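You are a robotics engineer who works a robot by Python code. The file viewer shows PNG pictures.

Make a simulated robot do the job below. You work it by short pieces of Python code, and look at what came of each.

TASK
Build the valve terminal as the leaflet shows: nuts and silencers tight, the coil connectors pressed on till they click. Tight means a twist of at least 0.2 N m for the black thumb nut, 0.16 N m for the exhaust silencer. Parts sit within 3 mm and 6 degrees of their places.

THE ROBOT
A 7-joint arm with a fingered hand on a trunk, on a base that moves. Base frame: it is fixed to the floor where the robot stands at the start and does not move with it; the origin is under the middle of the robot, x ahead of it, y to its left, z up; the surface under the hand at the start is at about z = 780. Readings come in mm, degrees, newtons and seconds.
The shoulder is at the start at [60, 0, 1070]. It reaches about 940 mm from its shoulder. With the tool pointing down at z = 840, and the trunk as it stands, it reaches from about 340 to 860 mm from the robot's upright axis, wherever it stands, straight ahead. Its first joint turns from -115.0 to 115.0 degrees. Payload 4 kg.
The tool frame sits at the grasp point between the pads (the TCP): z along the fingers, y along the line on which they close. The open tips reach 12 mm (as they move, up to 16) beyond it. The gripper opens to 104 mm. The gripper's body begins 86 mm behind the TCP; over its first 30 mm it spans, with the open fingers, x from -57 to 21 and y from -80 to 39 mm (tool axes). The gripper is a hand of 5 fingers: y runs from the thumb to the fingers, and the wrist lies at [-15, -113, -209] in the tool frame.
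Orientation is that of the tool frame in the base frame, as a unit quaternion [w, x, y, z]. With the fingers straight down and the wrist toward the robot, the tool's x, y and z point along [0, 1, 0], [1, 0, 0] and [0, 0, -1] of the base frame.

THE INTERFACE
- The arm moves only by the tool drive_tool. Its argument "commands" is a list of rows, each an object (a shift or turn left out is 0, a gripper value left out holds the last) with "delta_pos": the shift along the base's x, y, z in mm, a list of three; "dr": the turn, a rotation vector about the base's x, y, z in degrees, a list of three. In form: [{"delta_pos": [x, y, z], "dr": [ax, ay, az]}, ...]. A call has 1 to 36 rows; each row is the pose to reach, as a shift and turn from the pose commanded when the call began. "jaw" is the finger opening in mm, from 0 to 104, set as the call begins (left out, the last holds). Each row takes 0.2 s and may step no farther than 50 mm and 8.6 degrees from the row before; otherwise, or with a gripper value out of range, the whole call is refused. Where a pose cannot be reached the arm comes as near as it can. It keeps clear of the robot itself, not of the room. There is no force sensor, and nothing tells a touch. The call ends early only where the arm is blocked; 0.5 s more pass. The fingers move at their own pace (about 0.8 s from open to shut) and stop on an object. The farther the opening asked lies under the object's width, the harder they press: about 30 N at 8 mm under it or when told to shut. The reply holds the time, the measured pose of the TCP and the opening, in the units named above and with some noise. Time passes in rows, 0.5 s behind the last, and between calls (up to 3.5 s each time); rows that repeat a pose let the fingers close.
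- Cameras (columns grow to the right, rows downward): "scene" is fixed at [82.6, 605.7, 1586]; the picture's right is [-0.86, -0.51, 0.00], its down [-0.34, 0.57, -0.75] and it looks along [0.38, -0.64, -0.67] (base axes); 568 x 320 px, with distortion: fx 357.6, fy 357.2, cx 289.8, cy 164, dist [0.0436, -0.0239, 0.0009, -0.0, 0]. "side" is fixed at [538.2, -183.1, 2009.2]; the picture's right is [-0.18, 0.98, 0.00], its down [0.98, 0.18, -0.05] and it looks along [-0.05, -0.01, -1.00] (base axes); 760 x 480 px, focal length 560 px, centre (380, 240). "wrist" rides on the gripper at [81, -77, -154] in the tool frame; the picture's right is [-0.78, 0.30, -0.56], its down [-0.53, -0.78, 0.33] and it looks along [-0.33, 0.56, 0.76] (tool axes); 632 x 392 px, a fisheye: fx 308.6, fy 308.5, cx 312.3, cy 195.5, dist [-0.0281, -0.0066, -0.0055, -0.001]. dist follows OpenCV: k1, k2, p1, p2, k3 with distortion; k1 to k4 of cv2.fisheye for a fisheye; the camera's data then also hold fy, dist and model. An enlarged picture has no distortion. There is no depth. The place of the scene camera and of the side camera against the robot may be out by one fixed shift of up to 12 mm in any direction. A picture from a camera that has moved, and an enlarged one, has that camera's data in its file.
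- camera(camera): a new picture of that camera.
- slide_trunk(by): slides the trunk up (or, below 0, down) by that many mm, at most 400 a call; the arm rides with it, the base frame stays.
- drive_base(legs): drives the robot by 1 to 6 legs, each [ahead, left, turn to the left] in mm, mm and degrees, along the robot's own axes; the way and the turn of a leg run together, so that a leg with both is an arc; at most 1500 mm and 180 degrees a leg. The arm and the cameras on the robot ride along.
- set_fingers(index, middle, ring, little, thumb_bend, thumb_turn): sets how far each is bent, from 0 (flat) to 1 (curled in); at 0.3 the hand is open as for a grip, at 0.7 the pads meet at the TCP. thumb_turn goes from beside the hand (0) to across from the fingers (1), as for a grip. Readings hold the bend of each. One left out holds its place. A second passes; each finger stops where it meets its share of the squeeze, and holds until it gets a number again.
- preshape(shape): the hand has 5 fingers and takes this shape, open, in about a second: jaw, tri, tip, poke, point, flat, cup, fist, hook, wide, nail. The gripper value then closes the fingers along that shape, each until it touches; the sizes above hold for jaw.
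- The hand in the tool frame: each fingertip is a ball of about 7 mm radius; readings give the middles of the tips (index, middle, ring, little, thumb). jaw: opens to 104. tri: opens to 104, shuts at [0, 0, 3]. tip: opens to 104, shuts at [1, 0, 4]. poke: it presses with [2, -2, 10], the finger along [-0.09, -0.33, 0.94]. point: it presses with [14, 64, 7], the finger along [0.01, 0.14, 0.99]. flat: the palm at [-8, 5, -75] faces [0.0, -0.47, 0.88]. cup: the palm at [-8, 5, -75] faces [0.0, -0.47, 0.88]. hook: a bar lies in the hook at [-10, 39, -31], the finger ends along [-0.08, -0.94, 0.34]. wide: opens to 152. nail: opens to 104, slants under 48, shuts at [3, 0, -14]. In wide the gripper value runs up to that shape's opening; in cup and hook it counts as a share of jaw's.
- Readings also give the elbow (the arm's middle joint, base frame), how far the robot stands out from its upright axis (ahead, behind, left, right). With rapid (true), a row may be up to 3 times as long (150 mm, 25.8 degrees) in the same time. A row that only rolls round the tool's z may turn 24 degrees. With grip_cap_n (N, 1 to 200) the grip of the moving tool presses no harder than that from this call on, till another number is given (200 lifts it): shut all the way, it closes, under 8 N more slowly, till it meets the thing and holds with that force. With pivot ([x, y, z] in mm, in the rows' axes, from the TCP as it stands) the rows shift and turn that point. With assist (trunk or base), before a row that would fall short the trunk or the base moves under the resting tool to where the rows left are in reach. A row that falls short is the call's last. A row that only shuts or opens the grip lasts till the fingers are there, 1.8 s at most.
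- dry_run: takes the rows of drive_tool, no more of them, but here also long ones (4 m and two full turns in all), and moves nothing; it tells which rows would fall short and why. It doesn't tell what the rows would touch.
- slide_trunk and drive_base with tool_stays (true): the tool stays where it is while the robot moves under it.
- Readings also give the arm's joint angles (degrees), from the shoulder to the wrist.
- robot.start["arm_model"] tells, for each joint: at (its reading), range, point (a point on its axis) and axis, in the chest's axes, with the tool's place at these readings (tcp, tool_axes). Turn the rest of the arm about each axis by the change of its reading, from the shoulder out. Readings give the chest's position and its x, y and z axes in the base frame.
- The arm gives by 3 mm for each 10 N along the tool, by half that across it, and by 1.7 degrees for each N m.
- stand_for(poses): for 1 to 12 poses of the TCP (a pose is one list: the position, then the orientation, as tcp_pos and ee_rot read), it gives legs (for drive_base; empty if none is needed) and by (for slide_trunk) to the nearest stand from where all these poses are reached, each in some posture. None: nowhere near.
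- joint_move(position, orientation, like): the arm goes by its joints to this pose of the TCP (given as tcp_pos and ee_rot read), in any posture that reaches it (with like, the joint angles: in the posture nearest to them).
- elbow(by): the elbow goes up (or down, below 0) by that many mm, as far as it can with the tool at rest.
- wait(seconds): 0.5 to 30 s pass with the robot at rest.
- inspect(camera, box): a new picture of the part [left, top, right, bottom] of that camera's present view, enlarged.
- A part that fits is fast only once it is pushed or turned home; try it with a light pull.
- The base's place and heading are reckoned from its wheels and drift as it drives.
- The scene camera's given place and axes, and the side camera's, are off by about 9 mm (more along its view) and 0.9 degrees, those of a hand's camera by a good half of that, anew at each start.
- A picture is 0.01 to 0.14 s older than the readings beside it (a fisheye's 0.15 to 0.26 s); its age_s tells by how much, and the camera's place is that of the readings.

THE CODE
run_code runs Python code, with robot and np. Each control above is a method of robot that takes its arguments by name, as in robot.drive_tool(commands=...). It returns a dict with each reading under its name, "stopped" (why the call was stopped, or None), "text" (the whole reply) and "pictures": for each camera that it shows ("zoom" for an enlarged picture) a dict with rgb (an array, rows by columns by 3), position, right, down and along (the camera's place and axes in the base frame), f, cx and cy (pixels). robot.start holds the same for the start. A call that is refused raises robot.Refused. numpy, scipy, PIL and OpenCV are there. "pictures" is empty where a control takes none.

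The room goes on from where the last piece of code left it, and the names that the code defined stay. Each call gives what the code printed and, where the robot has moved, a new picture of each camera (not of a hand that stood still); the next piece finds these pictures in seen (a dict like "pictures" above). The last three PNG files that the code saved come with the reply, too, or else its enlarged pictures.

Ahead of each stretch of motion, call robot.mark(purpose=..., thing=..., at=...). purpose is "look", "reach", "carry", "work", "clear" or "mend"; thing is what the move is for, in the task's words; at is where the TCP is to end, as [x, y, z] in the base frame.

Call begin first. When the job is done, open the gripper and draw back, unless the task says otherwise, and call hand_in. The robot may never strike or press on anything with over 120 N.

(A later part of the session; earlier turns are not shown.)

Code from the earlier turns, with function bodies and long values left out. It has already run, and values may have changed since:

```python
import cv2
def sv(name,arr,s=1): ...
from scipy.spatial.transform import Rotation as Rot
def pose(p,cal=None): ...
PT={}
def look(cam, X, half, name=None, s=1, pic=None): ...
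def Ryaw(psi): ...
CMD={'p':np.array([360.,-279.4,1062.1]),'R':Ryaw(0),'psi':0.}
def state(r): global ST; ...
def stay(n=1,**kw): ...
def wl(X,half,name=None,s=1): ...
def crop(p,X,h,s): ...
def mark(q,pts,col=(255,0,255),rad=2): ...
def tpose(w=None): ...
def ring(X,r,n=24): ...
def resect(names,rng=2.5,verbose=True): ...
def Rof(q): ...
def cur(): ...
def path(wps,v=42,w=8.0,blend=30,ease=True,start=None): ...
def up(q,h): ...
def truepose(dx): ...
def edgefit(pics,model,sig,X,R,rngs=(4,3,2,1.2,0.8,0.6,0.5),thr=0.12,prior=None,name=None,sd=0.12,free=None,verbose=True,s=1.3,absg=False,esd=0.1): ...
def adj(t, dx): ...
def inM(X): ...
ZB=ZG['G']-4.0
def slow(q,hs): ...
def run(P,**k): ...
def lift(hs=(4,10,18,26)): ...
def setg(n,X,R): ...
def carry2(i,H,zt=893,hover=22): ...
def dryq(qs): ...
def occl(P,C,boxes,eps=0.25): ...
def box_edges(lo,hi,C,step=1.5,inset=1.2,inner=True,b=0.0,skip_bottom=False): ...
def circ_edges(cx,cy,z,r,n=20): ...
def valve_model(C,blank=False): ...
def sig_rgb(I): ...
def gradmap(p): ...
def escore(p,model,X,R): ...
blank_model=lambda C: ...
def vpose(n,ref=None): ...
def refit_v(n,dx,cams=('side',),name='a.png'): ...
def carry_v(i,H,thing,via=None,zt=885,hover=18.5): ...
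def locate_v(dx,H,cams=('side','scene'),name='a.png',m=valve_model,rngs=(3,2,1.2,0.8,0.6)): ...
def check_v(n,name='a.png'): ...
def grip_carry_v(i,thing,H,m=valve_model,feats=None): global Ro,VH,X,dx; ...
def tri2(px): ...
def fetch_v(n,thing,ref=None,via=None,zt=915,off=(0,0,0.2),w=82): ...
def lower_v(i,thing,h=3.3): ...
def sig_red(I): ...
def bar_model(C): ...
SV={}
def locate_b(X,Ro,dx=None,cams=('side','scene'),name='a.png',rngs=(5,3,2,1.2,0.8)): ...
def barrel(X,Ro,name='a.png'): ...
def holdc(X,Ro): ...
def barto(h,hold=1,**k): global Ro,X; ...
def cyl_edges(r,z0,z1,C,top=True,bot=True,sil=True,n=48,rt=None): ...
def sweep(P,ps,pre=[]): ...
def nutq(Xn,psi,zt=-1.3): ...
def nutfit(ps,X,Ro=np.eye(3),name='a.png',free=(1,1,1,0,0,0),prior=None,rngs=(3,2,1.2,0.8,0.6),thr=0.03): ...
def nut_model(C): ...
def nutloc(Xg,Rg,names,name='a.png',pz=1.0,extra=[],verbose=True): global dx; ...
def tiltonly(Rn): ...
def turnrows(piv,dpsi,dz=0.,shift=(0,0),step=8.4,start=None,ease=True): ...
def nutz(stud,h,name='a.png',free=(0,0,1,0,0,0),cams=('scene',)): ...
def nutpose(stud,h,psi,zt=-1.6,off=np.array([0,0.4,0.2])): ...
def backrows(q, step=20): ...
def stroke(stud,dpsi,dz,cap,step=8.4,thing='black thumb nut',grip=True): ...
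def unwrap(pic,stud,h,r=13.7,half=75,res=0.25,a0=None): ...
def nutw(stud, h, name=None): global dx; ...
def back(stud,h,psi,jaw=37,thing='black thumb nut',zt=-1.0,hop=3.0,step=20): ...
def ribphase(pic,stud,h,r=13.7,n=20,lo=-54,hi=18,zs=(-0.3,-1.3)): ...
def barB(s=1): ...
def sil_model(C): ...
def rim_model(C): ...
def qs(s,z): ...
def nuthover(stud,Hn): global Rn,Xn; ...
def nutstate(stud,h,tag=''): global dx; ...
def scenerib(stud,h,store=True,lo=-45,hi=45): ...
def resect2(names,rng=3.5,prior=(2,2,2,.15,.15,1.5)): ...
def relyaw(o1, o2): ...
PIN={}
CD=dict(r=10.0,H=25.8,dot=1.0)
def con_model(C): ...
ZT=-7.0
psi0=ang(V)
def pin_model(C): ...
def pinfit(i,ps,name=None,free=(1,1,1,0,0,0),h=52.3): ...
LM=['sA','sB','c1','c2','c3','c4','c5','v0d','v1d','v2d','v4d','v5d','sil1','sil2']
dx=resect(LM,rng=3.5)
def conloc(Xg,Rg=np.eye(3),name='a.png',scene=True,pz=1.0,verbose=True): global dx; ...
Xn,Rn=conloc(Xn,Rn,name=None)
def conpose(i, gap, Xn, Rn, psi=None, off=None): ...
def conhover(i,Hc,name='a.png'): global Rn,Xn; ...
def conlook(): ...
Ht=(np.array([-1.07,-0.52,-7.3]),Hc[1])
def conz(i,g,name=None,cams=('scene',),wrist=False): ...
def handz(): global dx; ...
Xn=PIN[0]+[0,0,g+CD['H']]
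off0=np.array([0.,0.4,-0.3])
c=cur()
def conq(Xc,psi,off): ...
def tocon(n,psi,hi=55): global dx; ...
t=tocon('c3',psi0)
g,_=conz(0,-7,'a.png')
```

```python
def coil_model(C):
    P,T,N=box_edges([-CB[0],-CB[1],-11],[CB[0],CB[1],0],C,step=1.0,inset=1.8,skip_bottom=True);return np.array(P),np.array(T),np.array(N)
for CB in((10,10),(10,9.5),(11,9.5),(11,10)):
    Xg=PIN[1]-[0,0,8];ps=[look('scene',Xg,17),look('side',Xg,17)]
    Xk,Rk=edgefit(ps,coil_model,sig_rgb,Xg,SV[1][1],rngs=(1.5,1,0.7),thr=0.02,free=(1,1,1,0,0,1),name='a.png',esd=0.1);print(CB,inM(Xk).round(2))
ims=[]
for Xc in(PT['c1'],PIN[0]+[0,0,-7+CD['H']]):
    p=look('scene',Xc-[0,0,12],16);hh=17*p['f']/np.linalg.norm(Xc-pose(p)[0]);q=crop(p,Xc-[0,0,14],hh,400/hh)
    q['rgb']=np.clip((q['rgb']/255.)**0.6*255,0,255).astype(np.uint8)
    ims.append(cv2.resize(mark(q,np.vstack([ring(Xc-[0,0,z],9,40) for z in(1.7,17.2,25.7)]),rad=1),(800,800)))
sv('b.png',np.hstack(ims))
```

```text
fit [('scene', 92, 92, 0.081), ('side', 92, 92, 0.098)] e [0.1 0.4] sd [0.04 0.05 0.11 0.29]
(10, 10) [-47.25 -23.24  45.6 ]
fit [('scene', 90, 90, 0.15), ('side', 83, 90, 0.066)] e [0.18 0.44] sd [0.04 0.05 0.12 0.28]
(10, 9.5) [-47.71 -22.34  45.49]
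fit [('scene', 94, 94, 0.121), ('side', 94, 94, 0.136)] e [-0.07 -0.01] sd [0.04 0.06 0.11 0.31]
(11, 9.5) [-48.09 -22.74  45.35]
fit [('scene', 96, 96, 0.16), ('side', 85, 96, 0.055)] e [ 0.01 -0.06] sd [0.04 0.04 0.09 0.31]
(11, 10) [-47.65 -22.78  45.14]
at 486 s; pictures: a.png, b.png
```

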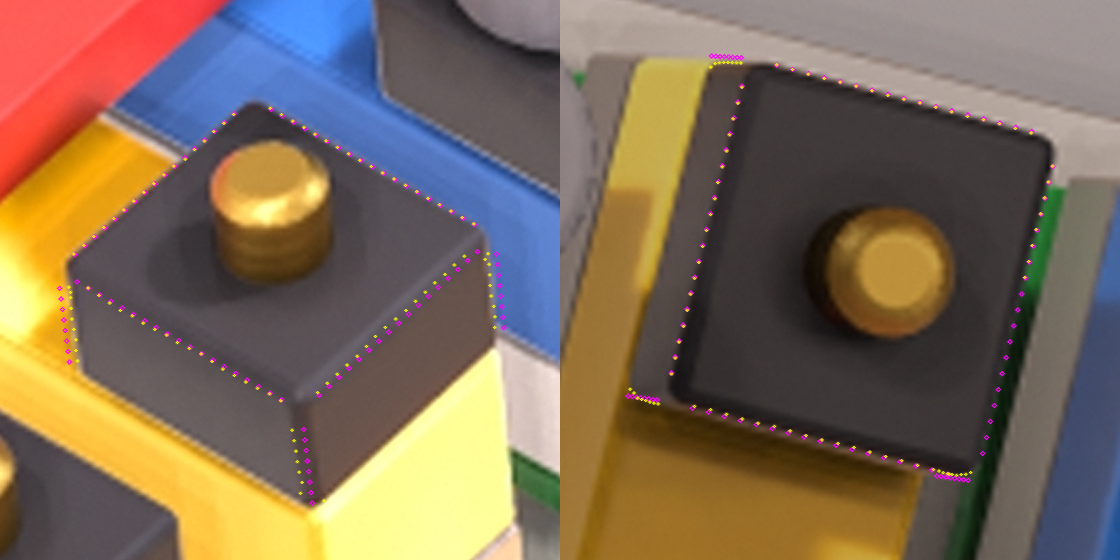

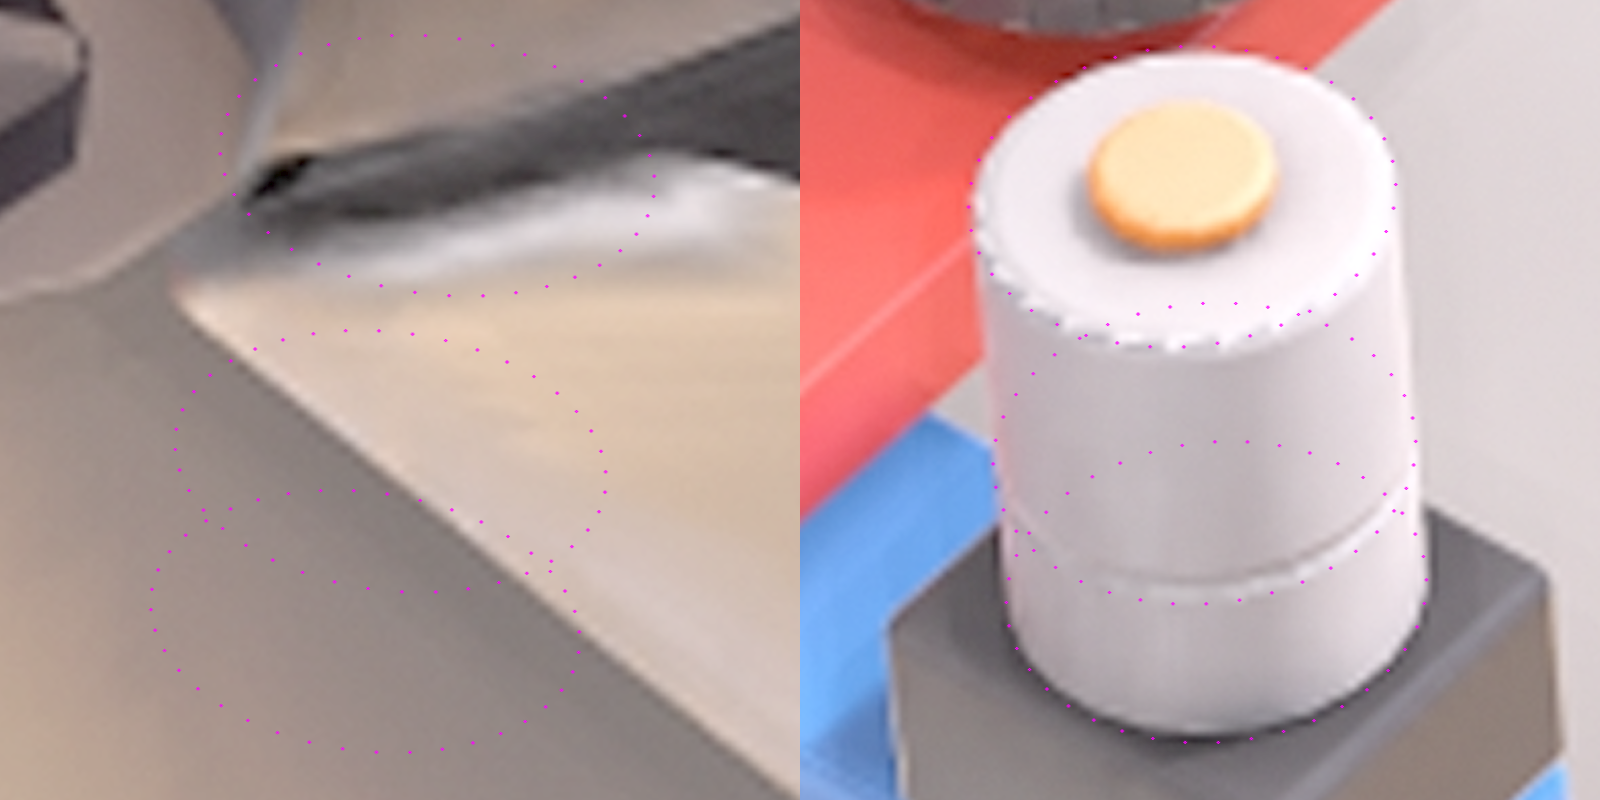

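```python
def con3(Xg,name=None):
    ps=[look(c,Xg-[0,0,12],17) for c in('scene','side')]
    Xc,Rc=edgefit(ps,con_model,sig_rgb,Xg,np.eye(3),rngs=(1.5,1,0.6),thr=0.03,free=(1,1,1,1,1,0),name=name,esd=0.08,verbose=False)
    return Xc,tiltonly(Rc)
Xc,Rc=con3(PIN[0]+[0,0,-7+CD['H']],'a.png');print((Xc-Rc[:,2]*CD['H']-PIN[0]).round(2),np.degrees(Rc[:2,2]).round(1))
Xc,Rc=con3(PT['c5'],'b.png');print((Xc-PT['c5']).round(2),Xc[2]-CD['H']-ZB,np.degrees(Rc[:2,2]).round(1))
```

```text
[ 0.1   0.01 -7.04] [-0.2 -0.3]
[-0.03 -0.24 -0.17] -0.08544777820316085 [-0. -0.]
at 486 s; pictures: a.png, b.png
```

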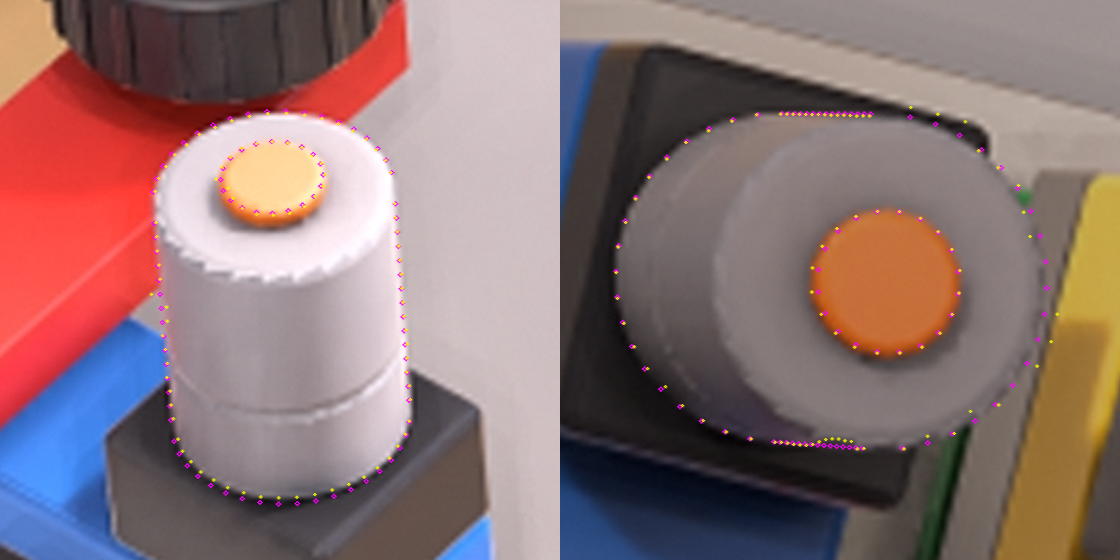

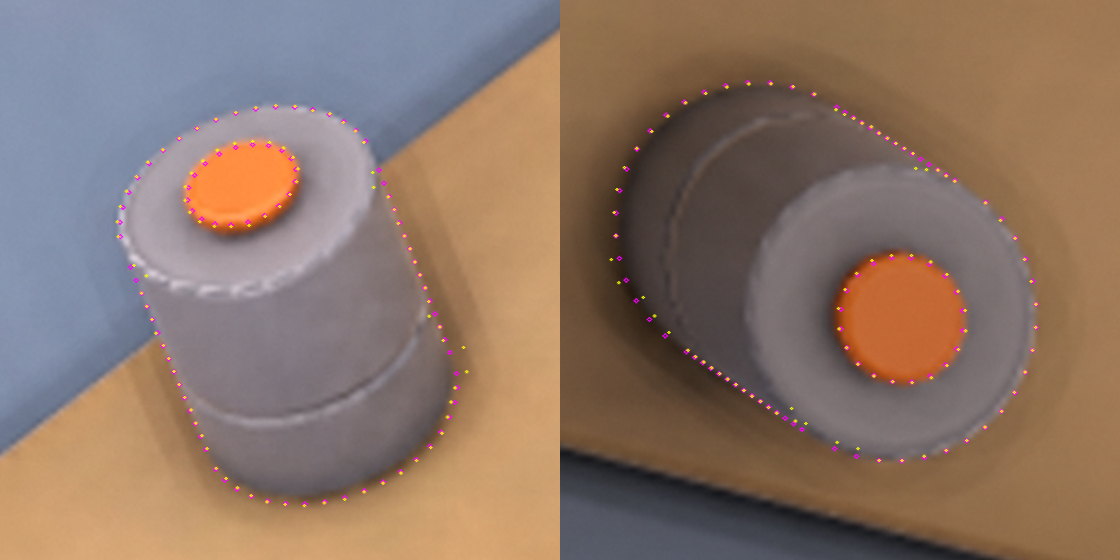

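```python
def conloc(Xg,Rg=np.eye(3),name='a.png',scene=True,pz=0.25,verbose=False):
    global dx
    dx=resect(LM,rng=3.5,verbose=True);p,R=truepose(dx)
    if callable(Xg): Xg=Xg(p,R)
    ps=[adj(wl(Xg-Rg[:,2]*11,24),dx)]+([look('scene',Xg-Rg[:,2]*12,17)] if scene else [])
    Xn,Rn=edgefit(ps,con_model,sig_rgb,Xg,Rg,rngs=(3,2,1.2,0.8,0.6),thr=0.03,free=(1,1,1,1,1,0),prior=np.array([2,2,pz,30,30,30]),name=name,esd=0.08,verbose=verbose)
    Rn=tiltonly(Rn)
    print('true-cmd',(p-CMD['p']).round(2),'top in tool',((Xn-p)@R).round(2),'tilt',np.degrees(Rn[:2,2]).round(1));return Xn,Rn
def conhover(i,Hc,name='a.png'):
    global Xn,Rn
    p,R=tpose();Xn,Rn=conloc(lambda p,R:p+R@Hc[0],R@Hc[1],name=name);B=Xn-Rn[:,2]*CD['H'];print('bottom - pin',(B-PIN[i]).round(2));return B-PIN[i]
def gripcarry(n,i,t,via=None):
    global Xn,Rn,Ht
    LM.remove(n);robot.mark(purpose='reach',thing='coil connector',at=[float(v) for v in CMD['p']])
    stay(1,jaw=10,grip_cap_n=20);print(ST['fingertips'])
    Xn,Rn=conloc(lambda p,R:p+R@t,scene=False,name=None)
    if ST['gripper_width']<7 or np.abs(Rn[:2,2]).max()>0.15: print('CHECK');return
    q,Ht=conpose(i,4.5,Xn,Rn,psi=psi0,off=np.array([0.2,0.6,-0.3]));c=cur()
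    robot.mark(purpose='carry',thing='coil connector',at=[float(v) for v in q[:3]])
    P,e=lift((3,9,20,36))
    m=e*0.9+q*0.1;m[2]=q[2]+22
    if via is not None: m[:2]=e[:2]+(q-e)[:2]*via;m[3]=e[3]+(q[3]-e[3])*via
    P+=path([m,up(q,30),q],start=e,v=36,blend=35);run(P+[P[-1]]);print(ST['fingertips'])
    conhover(i,Ht);conlook()
gripcarry('c3',1,t)
```

```text
t 487.9 stopped None cmd [356.7   2.7 805.2] -4.4 tcp [357.8   4.3 806.6] err [1.1 1.6 1.4] [0.17 0.16 0.03] w 13.2 q [-48.6, 48.0, -49.7, 148.4, 152.4, 45.5, -127.4]
   tips [8.4, 11.0, 3.1] [0.0, -13.5, 2.2] bend [0.67, 0.67, 0.99, 1.0, 0.64, 1.0]
[[8.4, 11.0, 3.1], [-9.0, 12.2, 3.3], [-25.3, -7.2, -61.9], [-35.7, -7.7, -67.1], [0.0, -13.5, 2.2]]
resect ['sA'] true-reported [-0.33  0.98 -2.44 -0.    0.02  0.02] rms 0.002
true-cmd [ 2.7   0.59 -1.63] top in tool [-1.33  1.68 -6.11] tilt [0.3 2.3]
t 491.9 stopped None cmd [506.6 115.6 900.2] -4.4 tcp [507.9 116.8 900.8] err [1.3 1.2 0.6] [-0.11  0.13  0.09] w 10.7 q [-39.6, 25.3, -26.2, 120.3, 141.1, -2.0, -117.3]
   tips [9.2, 10.7, 4.5] [-0.8, -13.9, 3.0] bend [0.67, 0.66, 1.0, 1.0, 0.65, 1.0]
[[9.2, 10.7, 4.5], [-9.0, 12.2, 3.3], [-24.0, -4.4, -64.8], [-36.7, -6.0, -70.9], [-0.8, -13.9, 3.0]]
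resect ['sB', 'c5'] true-reported [-1.42  0.29 -1.04 -0.01  0.14 -0.05] rms 0.006
true-cmd [0.44 0.78 0.33] top in tool [-0.91  0.32 -6.18] tilt [-0.1  1. ]
bottom - pin [-1.    0.24  5.22]
at 492 s; pictures: scene, wrist, side, a.png, b.png
```

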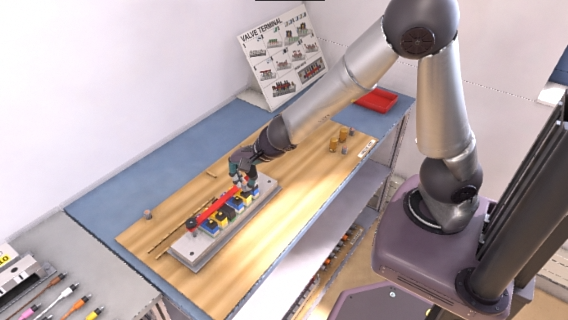

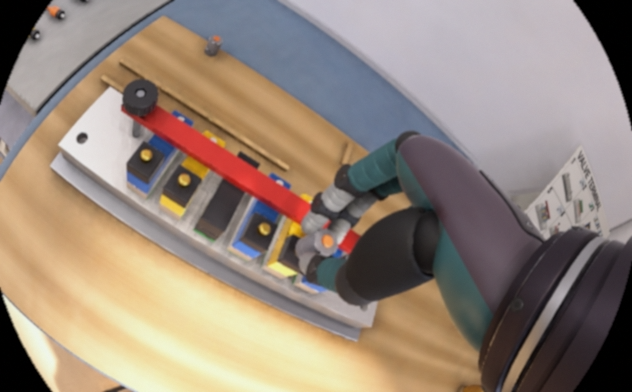

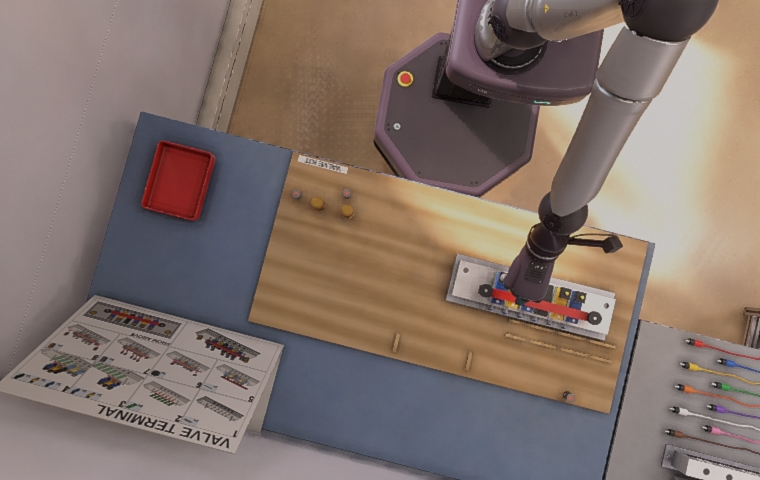

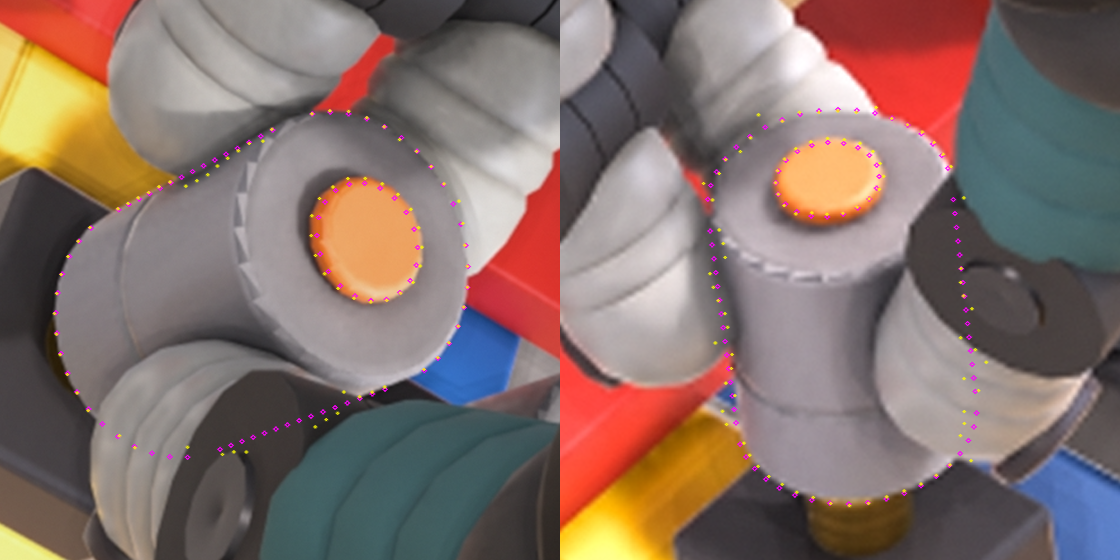

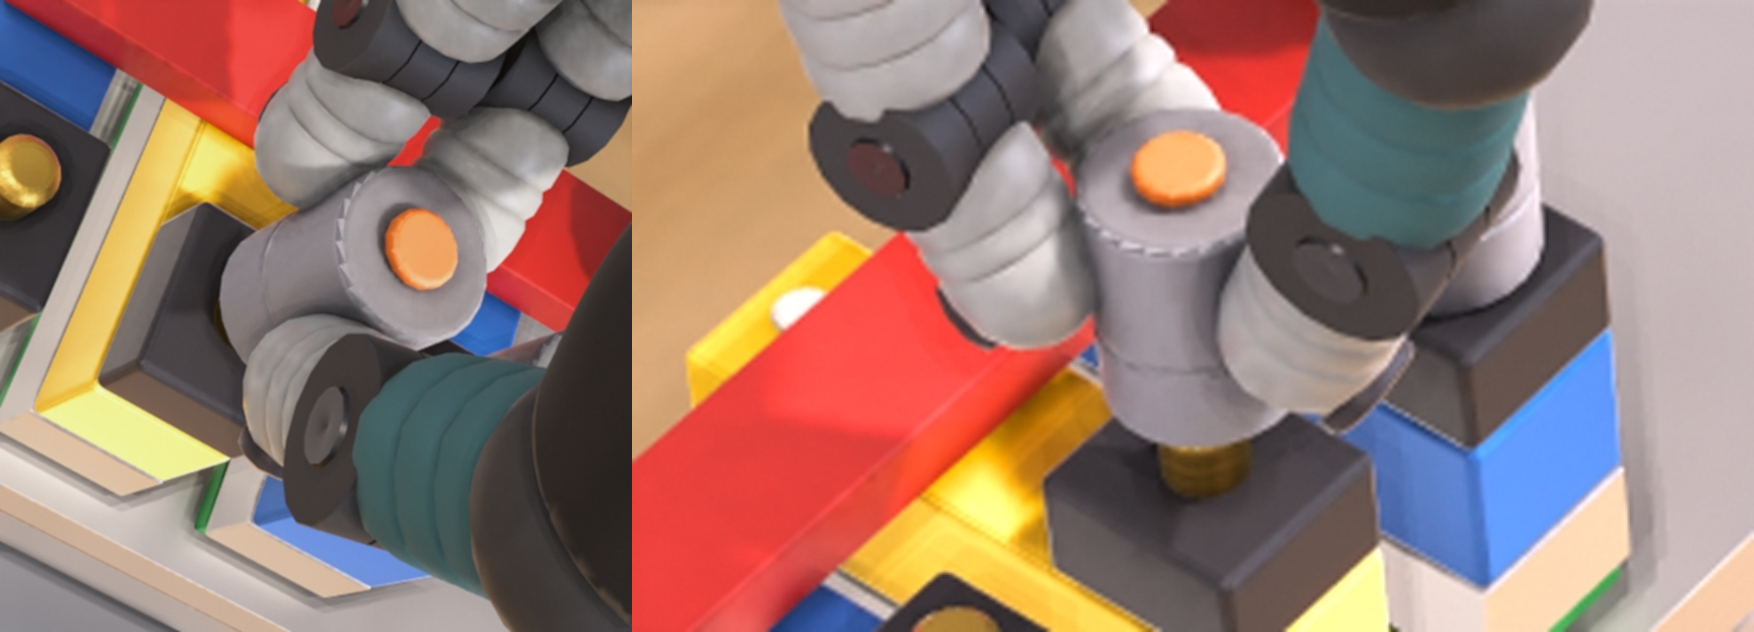

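```python
def conpress(i):
    global Xn,Rn,qs_
    qa,Hc=conpose(i,2.0,Xn,Rn);c=cur();qa[4:]=c[4:]+0.7*(qa[4:]-c[4:])
    robot.mark(purpose='carry',thing='coil connector',at=[float(v) for v in up(qa,-6.6)[:3]])
    run(slow(qa,(0,-2,-4.5,-6.6,-6.6)));qs_=cur()
    g,_=conz(i,-4.6,'a.png');z0=handz();print('gap',g,z0)
    if g>-3 or z0[2]>1.8: print('CHECK');Xn=PIN[i]+[0,0,g+CD['H']];conlook();return False
    c=cur();robot.mark(purpose='work',thing='coil connector (press till it clicks)',at=[float(v) for v in up(c,-11.5)[:3]])
    P=slow(c,(0,-2.5,-5,-7.5,-9.5,-11.5,-11.5));P=[(p_+np.array([-0.6,-0.6,0])*min(1,k/4),R_,s_) for k,(p_,R_,s_) in enumerate(P)]
    run(P,jaw=5,grip_cap_n=28);print(ST['fingertips'])
    g,_=conz(i,-7,'a.png');print('pressed: gap',g,handz(),'free',z0);Xn=PIN[i]+[0,0,g+CD['H']];conlook();return g<-6.6
def conpull(i,dz=-0.4):
    c=cur();q=up(qs_,dz);robot.mark(purpose='work',thing='coil connector (light pull)',at=[float(v) for v in q[:3]])
    P=[c+(q-c)*f for f in(0.3,0.6,0.82,1,1)];run([(v[:3],Rof(v),v[3]) for v in P])
    g,_=conz(i,-7,'c.png');print('pulled: gap',g,handz());return g
if conpress(1): conpull(1)
```

```text
t 493.6 stopped None cmd [507.7 115.  890.4] -4.4 tcp [507.8 115.9 892.4] err [0.1 0.9 2. ] [-0.21 -0.16  0.09] w 10.6 q [-40.4, 27.3, -27.7, 120.6, 141.1, 0.9, -116.4]
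   tips [9.2, 10.7, 4.5] [-0.8, -13.9, 3.0] bend [0.67, 0.66, 1.0, 1.0, 0.65, 1.0]
gap -4.25 [0.3  0.73 0.48]
t 495.7 stopped None cmd [507.1 114.4 878.9] -4.4 tcp [507.8 116.3 888.7] err [0.7 1.9 9.8] [-0.14 -0.57  0.15] w 9.7 q [-42.0, 28.8, -29.7, 120.6, 141.4, 2.7, -115.6]
   tips [7.4, 8.9, 4.0] [-0.6, -12.0, 1.9] bend [0.69, 0.67, 1.0, 1.0, 0.65, 1.0]
[[7.4, 8.9, 4.0], [-8.3, 11.1, 2.8], [-24.0, -4.4, -64.8], [-37.2, -6.1, -69.8], [-0.6, -12.0, 1.9]]
pressed: gap -7.0 [1.43 1.56 6.96] free [0.3  0.73 0.48]
t 497.0 stopped None cmd [507.7 115.  890. ] -4.4 tcp [508.1 115.6 889.4] err [ 0.4  0.6 -0.6] [-0.28 -0.07  0.09] w 8.8 q [-40.7, 27.6, -28.2, 120.7, 140.3, 1.4, -115.4]
   tips [9.2, 9.1, 4.0] [1.1, -12.5, 3.3] bend [0.67, 0.66, 1.0, 1.0, 0.66, 1.0]
pulled: gap -6.52 [ 0.23  0.74 -2.46]
at 497 s; pictures: scene, wrist, side, a.png, b.png, c.png
```

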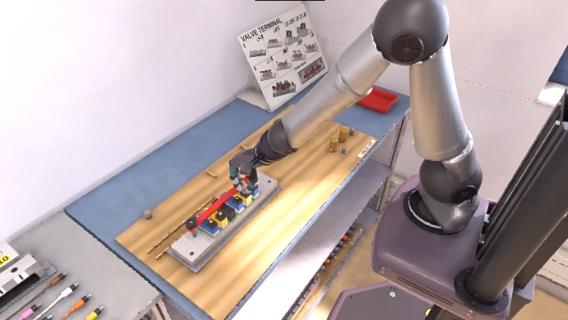

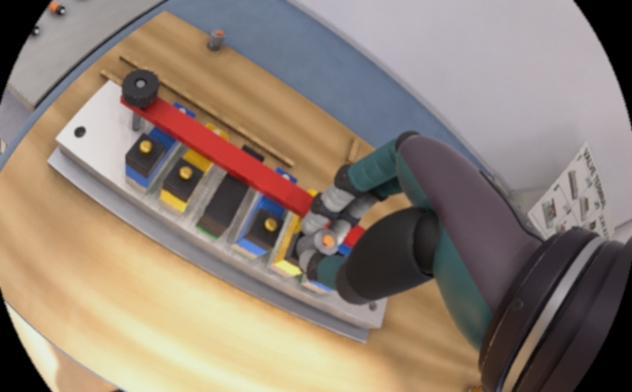

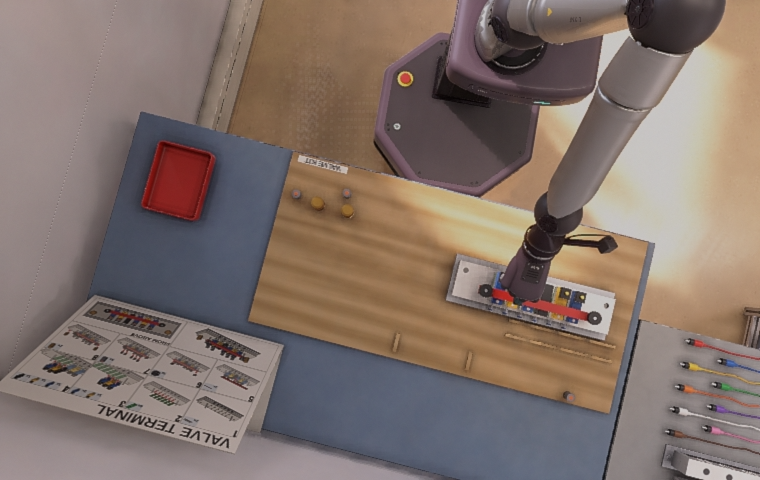

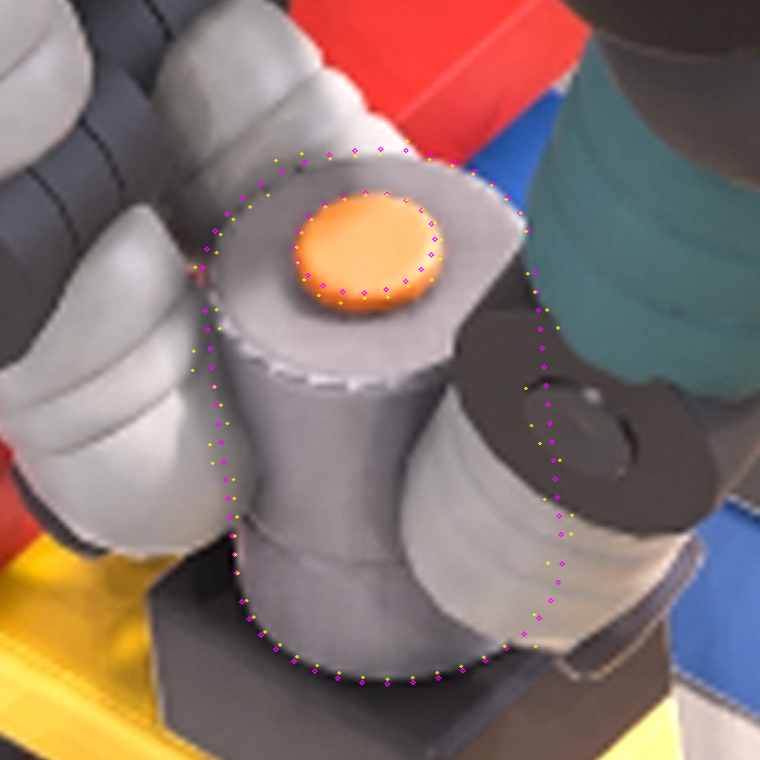

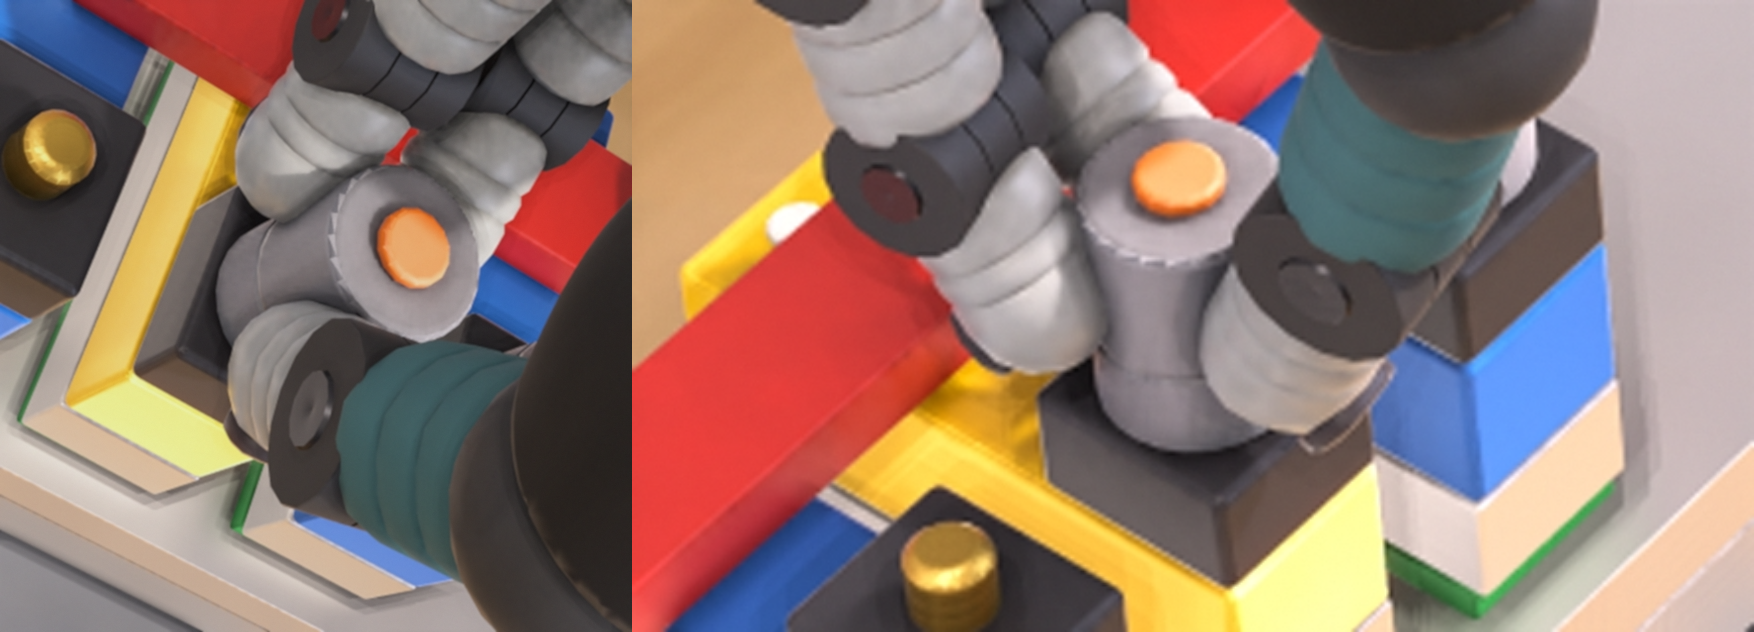

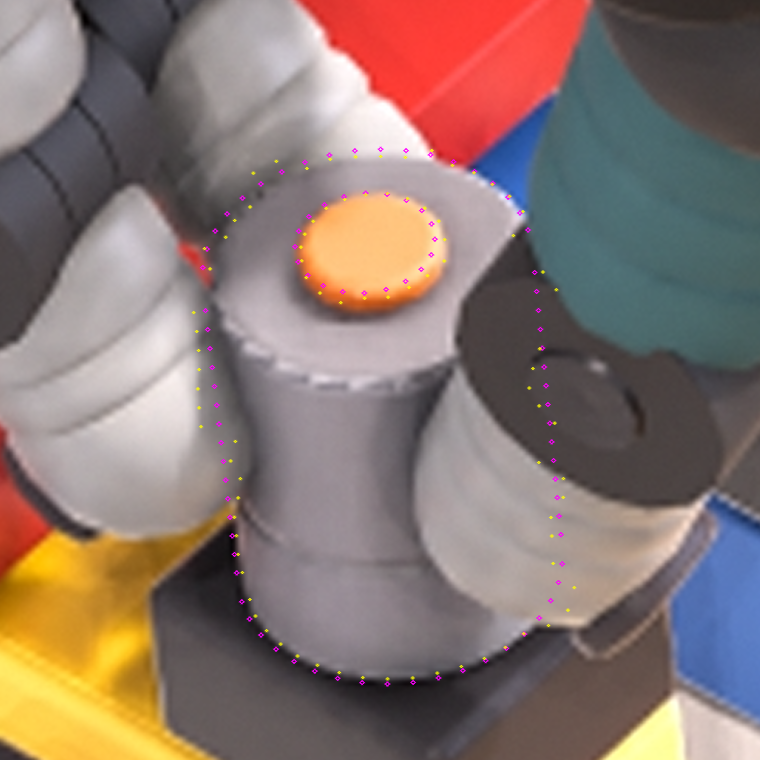

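```python
t=tocon('c2',-93,hi=70)
Xc,Rc=con3(PIN[1]+[0,0,-7+CD['H']],'a.png');print((Xc-Rc[:,2]*CD['H']-PIN[1]).round(2),np.degrees(Rc[:2,2]).round(1))
```

```text
t 502.1 stopped None cmd [ 383.4 -265.3  805.2] -93.0 tcp [ 382.6 -265.5  806.5] err [-0.8 -0.2  1.3] [0.   0.   0.14] w 33.7 q [-7.4, 47.2, -38.8, 119.8, 138.5, -12.2, -65.6]
   tips [8.6, 22.9, 3.9] [-0.1, -24.1, 1.7] bend [0.57, 0.57, 0.95, 0.96, 0.56, 1.0]
resect ['c1', 'c2', 'sil2'] true-reported [-0.25 -2.61  0.78  0.26 -0.15  0.07] rms 0.034
true-cmd [-2.04 -1.26  1.49] top in tool [ 1.96 -1.09 -5.2 ] elbow [313.7, 32.5, 1310.2]
[-0.02 -0.26 -7.14] [-0.1 -0.7]
at 502 s; pictures: scene, wrist, side, b.png, a.png
```

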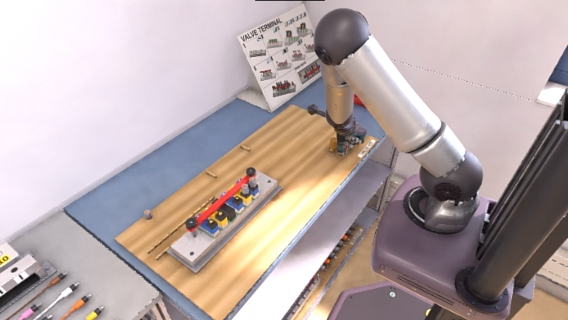

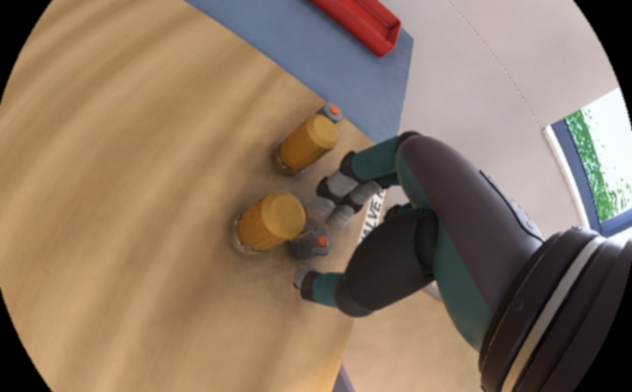

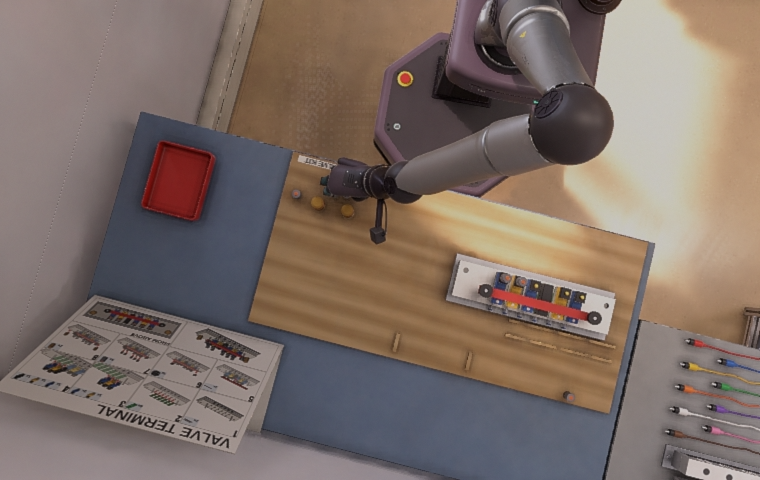

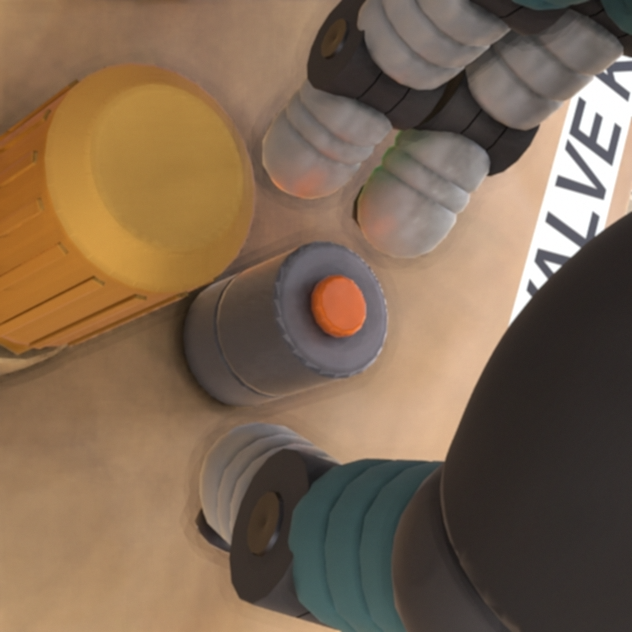

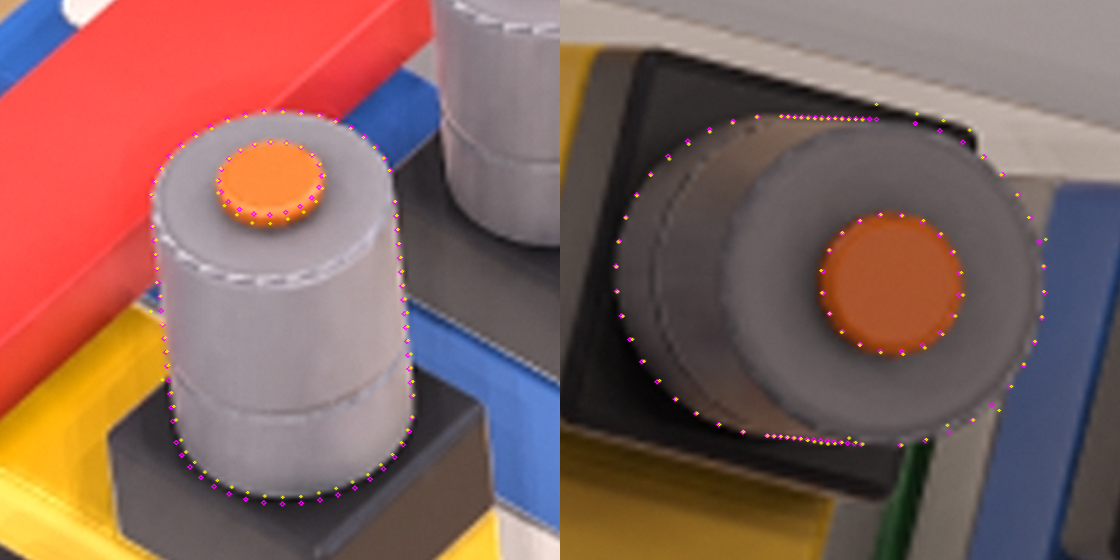

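```python
def resect3(objs,name=None,prior=(2,2,2,.15,.15,.15),dx0=None):
    # objs: list of (X, model, half, drop); returns dx as resect does
    p,R=tpose()
    def model(C):
        P=[];T=[];N=[]
        for X_,m_,_,_ in objs:
            a,b,c=m_(C+p-X_);P.append(a+X_-p);T.append(b);N.append(c)
        return np.vstack(P),np.vstack(T),np.vstack(N)
    ps=[wl(X_-[0,0,d_],h_) for X_,_,h_,d_ in objs]
    X0=p if dx0 is None else p-dx0[:3]
    Xf,Rf=edgefit(ps,model,sig_rgb,X0,np.eye(3),rngs=(3,2,1.2,0.8,0.6),thr=0.025,prior=np.array(prior),esd=0.08,name=name)
    return np.concatenate([Rf.T@(p-Xf),np.degrees(Rot.from_matrix(Rf.T).as_rotvec())])
d3=resect3([(PT['sil1'],sil_model,28,10),(PT['sil2'],sil_model,30,12),(PT['c2'],con_model,22,11)],dx0=dx)
p,R=truepose(d3);t=(PT['c2']-p)@R;print(d3.round(2),(p-CMD['p']).round(2),t.round(2))
```

```text
fit [('wrist', 199, 317, 0.098), ('wrist', 111, 317, 0.121), ('wrist', 127, 317, 0.151)] e [-0.09 -0.01 -0.08] sd [0.07 0.08 0.13 0.07 0.07 0.05]
[ 0.12 -2.05  0.93  0.19 -0.03 -0.15] [-1.66 -0.7   1.65] [ 1.6  -0.51 -5.05]
at 502 s; pictures: 1839_zoom.png, 1840_zoom.png, 1841_zoom.png
```

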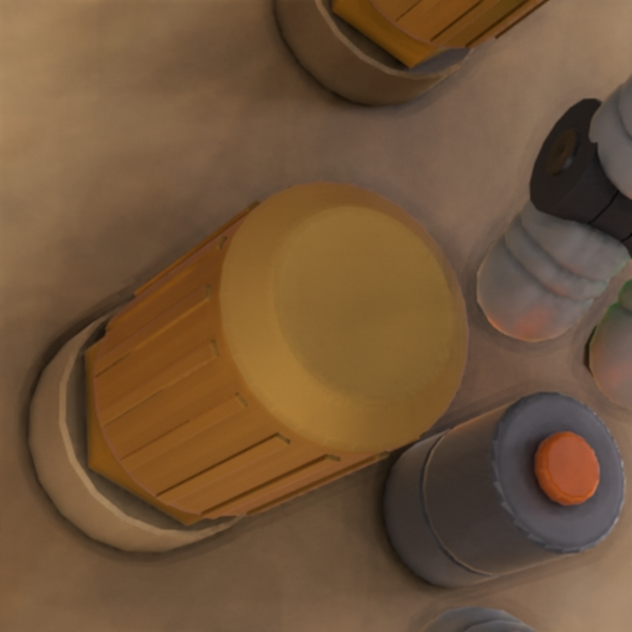

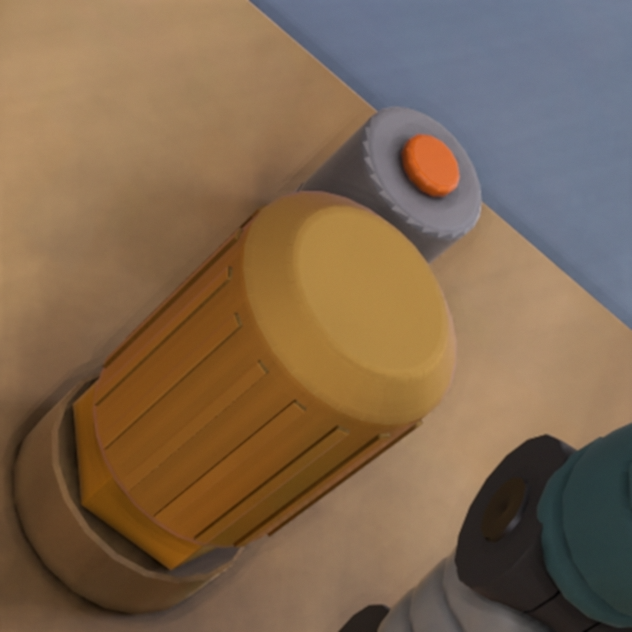

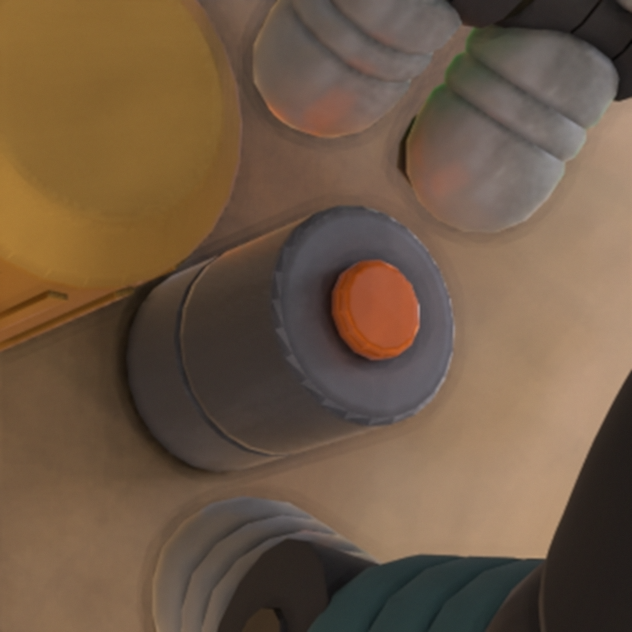

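```python
q=cur();dt=np.array([1.6,-0.7,1.3]);q[:3]+=CMD['R']@dt;t=t-dt
robot.mark(purpose='reach',thing='coil connector',at=[float(v) for v in q[:3]])
run(slow(q,(0,)))
gripcarry('c2',2,t,via=0.03)
```

```text
t 502.7 stopped None cmd [ 385.  -264.7  803.9] -93.0 tcp [ 384.7 -264.   807.2] err [-0.3  0.7  3.3] [0.   0.   0.14] w 33.7 q [-7.4, 47.2, -38.5, 119.5, 138.6, -12.5, -65.5]
   tips [8.6, 22.9, 3.9] [-0.1, -24.1, 1.7] bend [0.57, 0.57, 0.95, 0.96, 0.56, 1.0]
t 504.5 stopped None cmd [ 385.  -264.7  803.9] -93.0 tcp [ 384.8 -264.3  807.2] err [-0.2  0.4  3.3] [0.   0.   0.14] w 10.2 q [-7.4, 47.3, -38.5, 119.5, 138.6, -12.4, -65.5]
   tips [9.6, 10.0, 3.9] [0.6, -10.6, 2.7] bend [0.68, 0.67, 1.0, 1.0, 0.66, 1.0]
[[9.6, 10.0, 3.9], [-9.2, 11.2, 4.1], [-24.7, -7.3, -63.1], [-36.2, -7.5, -67.9], [0.6, -10.6, 2.7]]
resect ['c1', 'sil2'] true-reported [ 0.04 -0.15 -0.55  0.48 -0.08  0.17] rms 0.034
true-cmd [-1.59 -0.62  1.31] top in tool [ 0.58  0.09 -6.34] tilt [5.9 4.3]
t 509.7 stopped None cmd [510.  145.9 899.9] -4.2 tcp [510.9 145.8 901.1] err [ 0.9 -0.1  1.2] [ 0.01 -0.02  0.17] w 9.4 q [-18.9, 24.8, -0.7, 115.6, 138.4, -10.4, -116.5]
   tips [9.1, 9.9, 4.3] [-0.3, -13.6, 2.7] bend [0.67, 0.67, 0.96, 0.97, 0.65, 1.0]
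[[9.1, 9.9, 4.3], [-9.2, 11.2, 4.1], [-24.8, -7.1, -56.8], [-36.3, -7.8, -62.8], [-0.3, -13.6, 2.7]]
resect ['sA', 'sB', 'c5', 'v4d', 'v5d'] true-reported [-0.69  2.1  -0.77  0.11  0.05  0.11] rms 0.077
true-cmd [-0.2   0.71 -0.08] top in tool [ 0.19  0.21 -6.59] tilt [ 6.7 -1.7]
bottom - pin [-3.27  0.45  5.1 ]
at 510 s; pictures: scene, wrist, side, a.png, b.png
```

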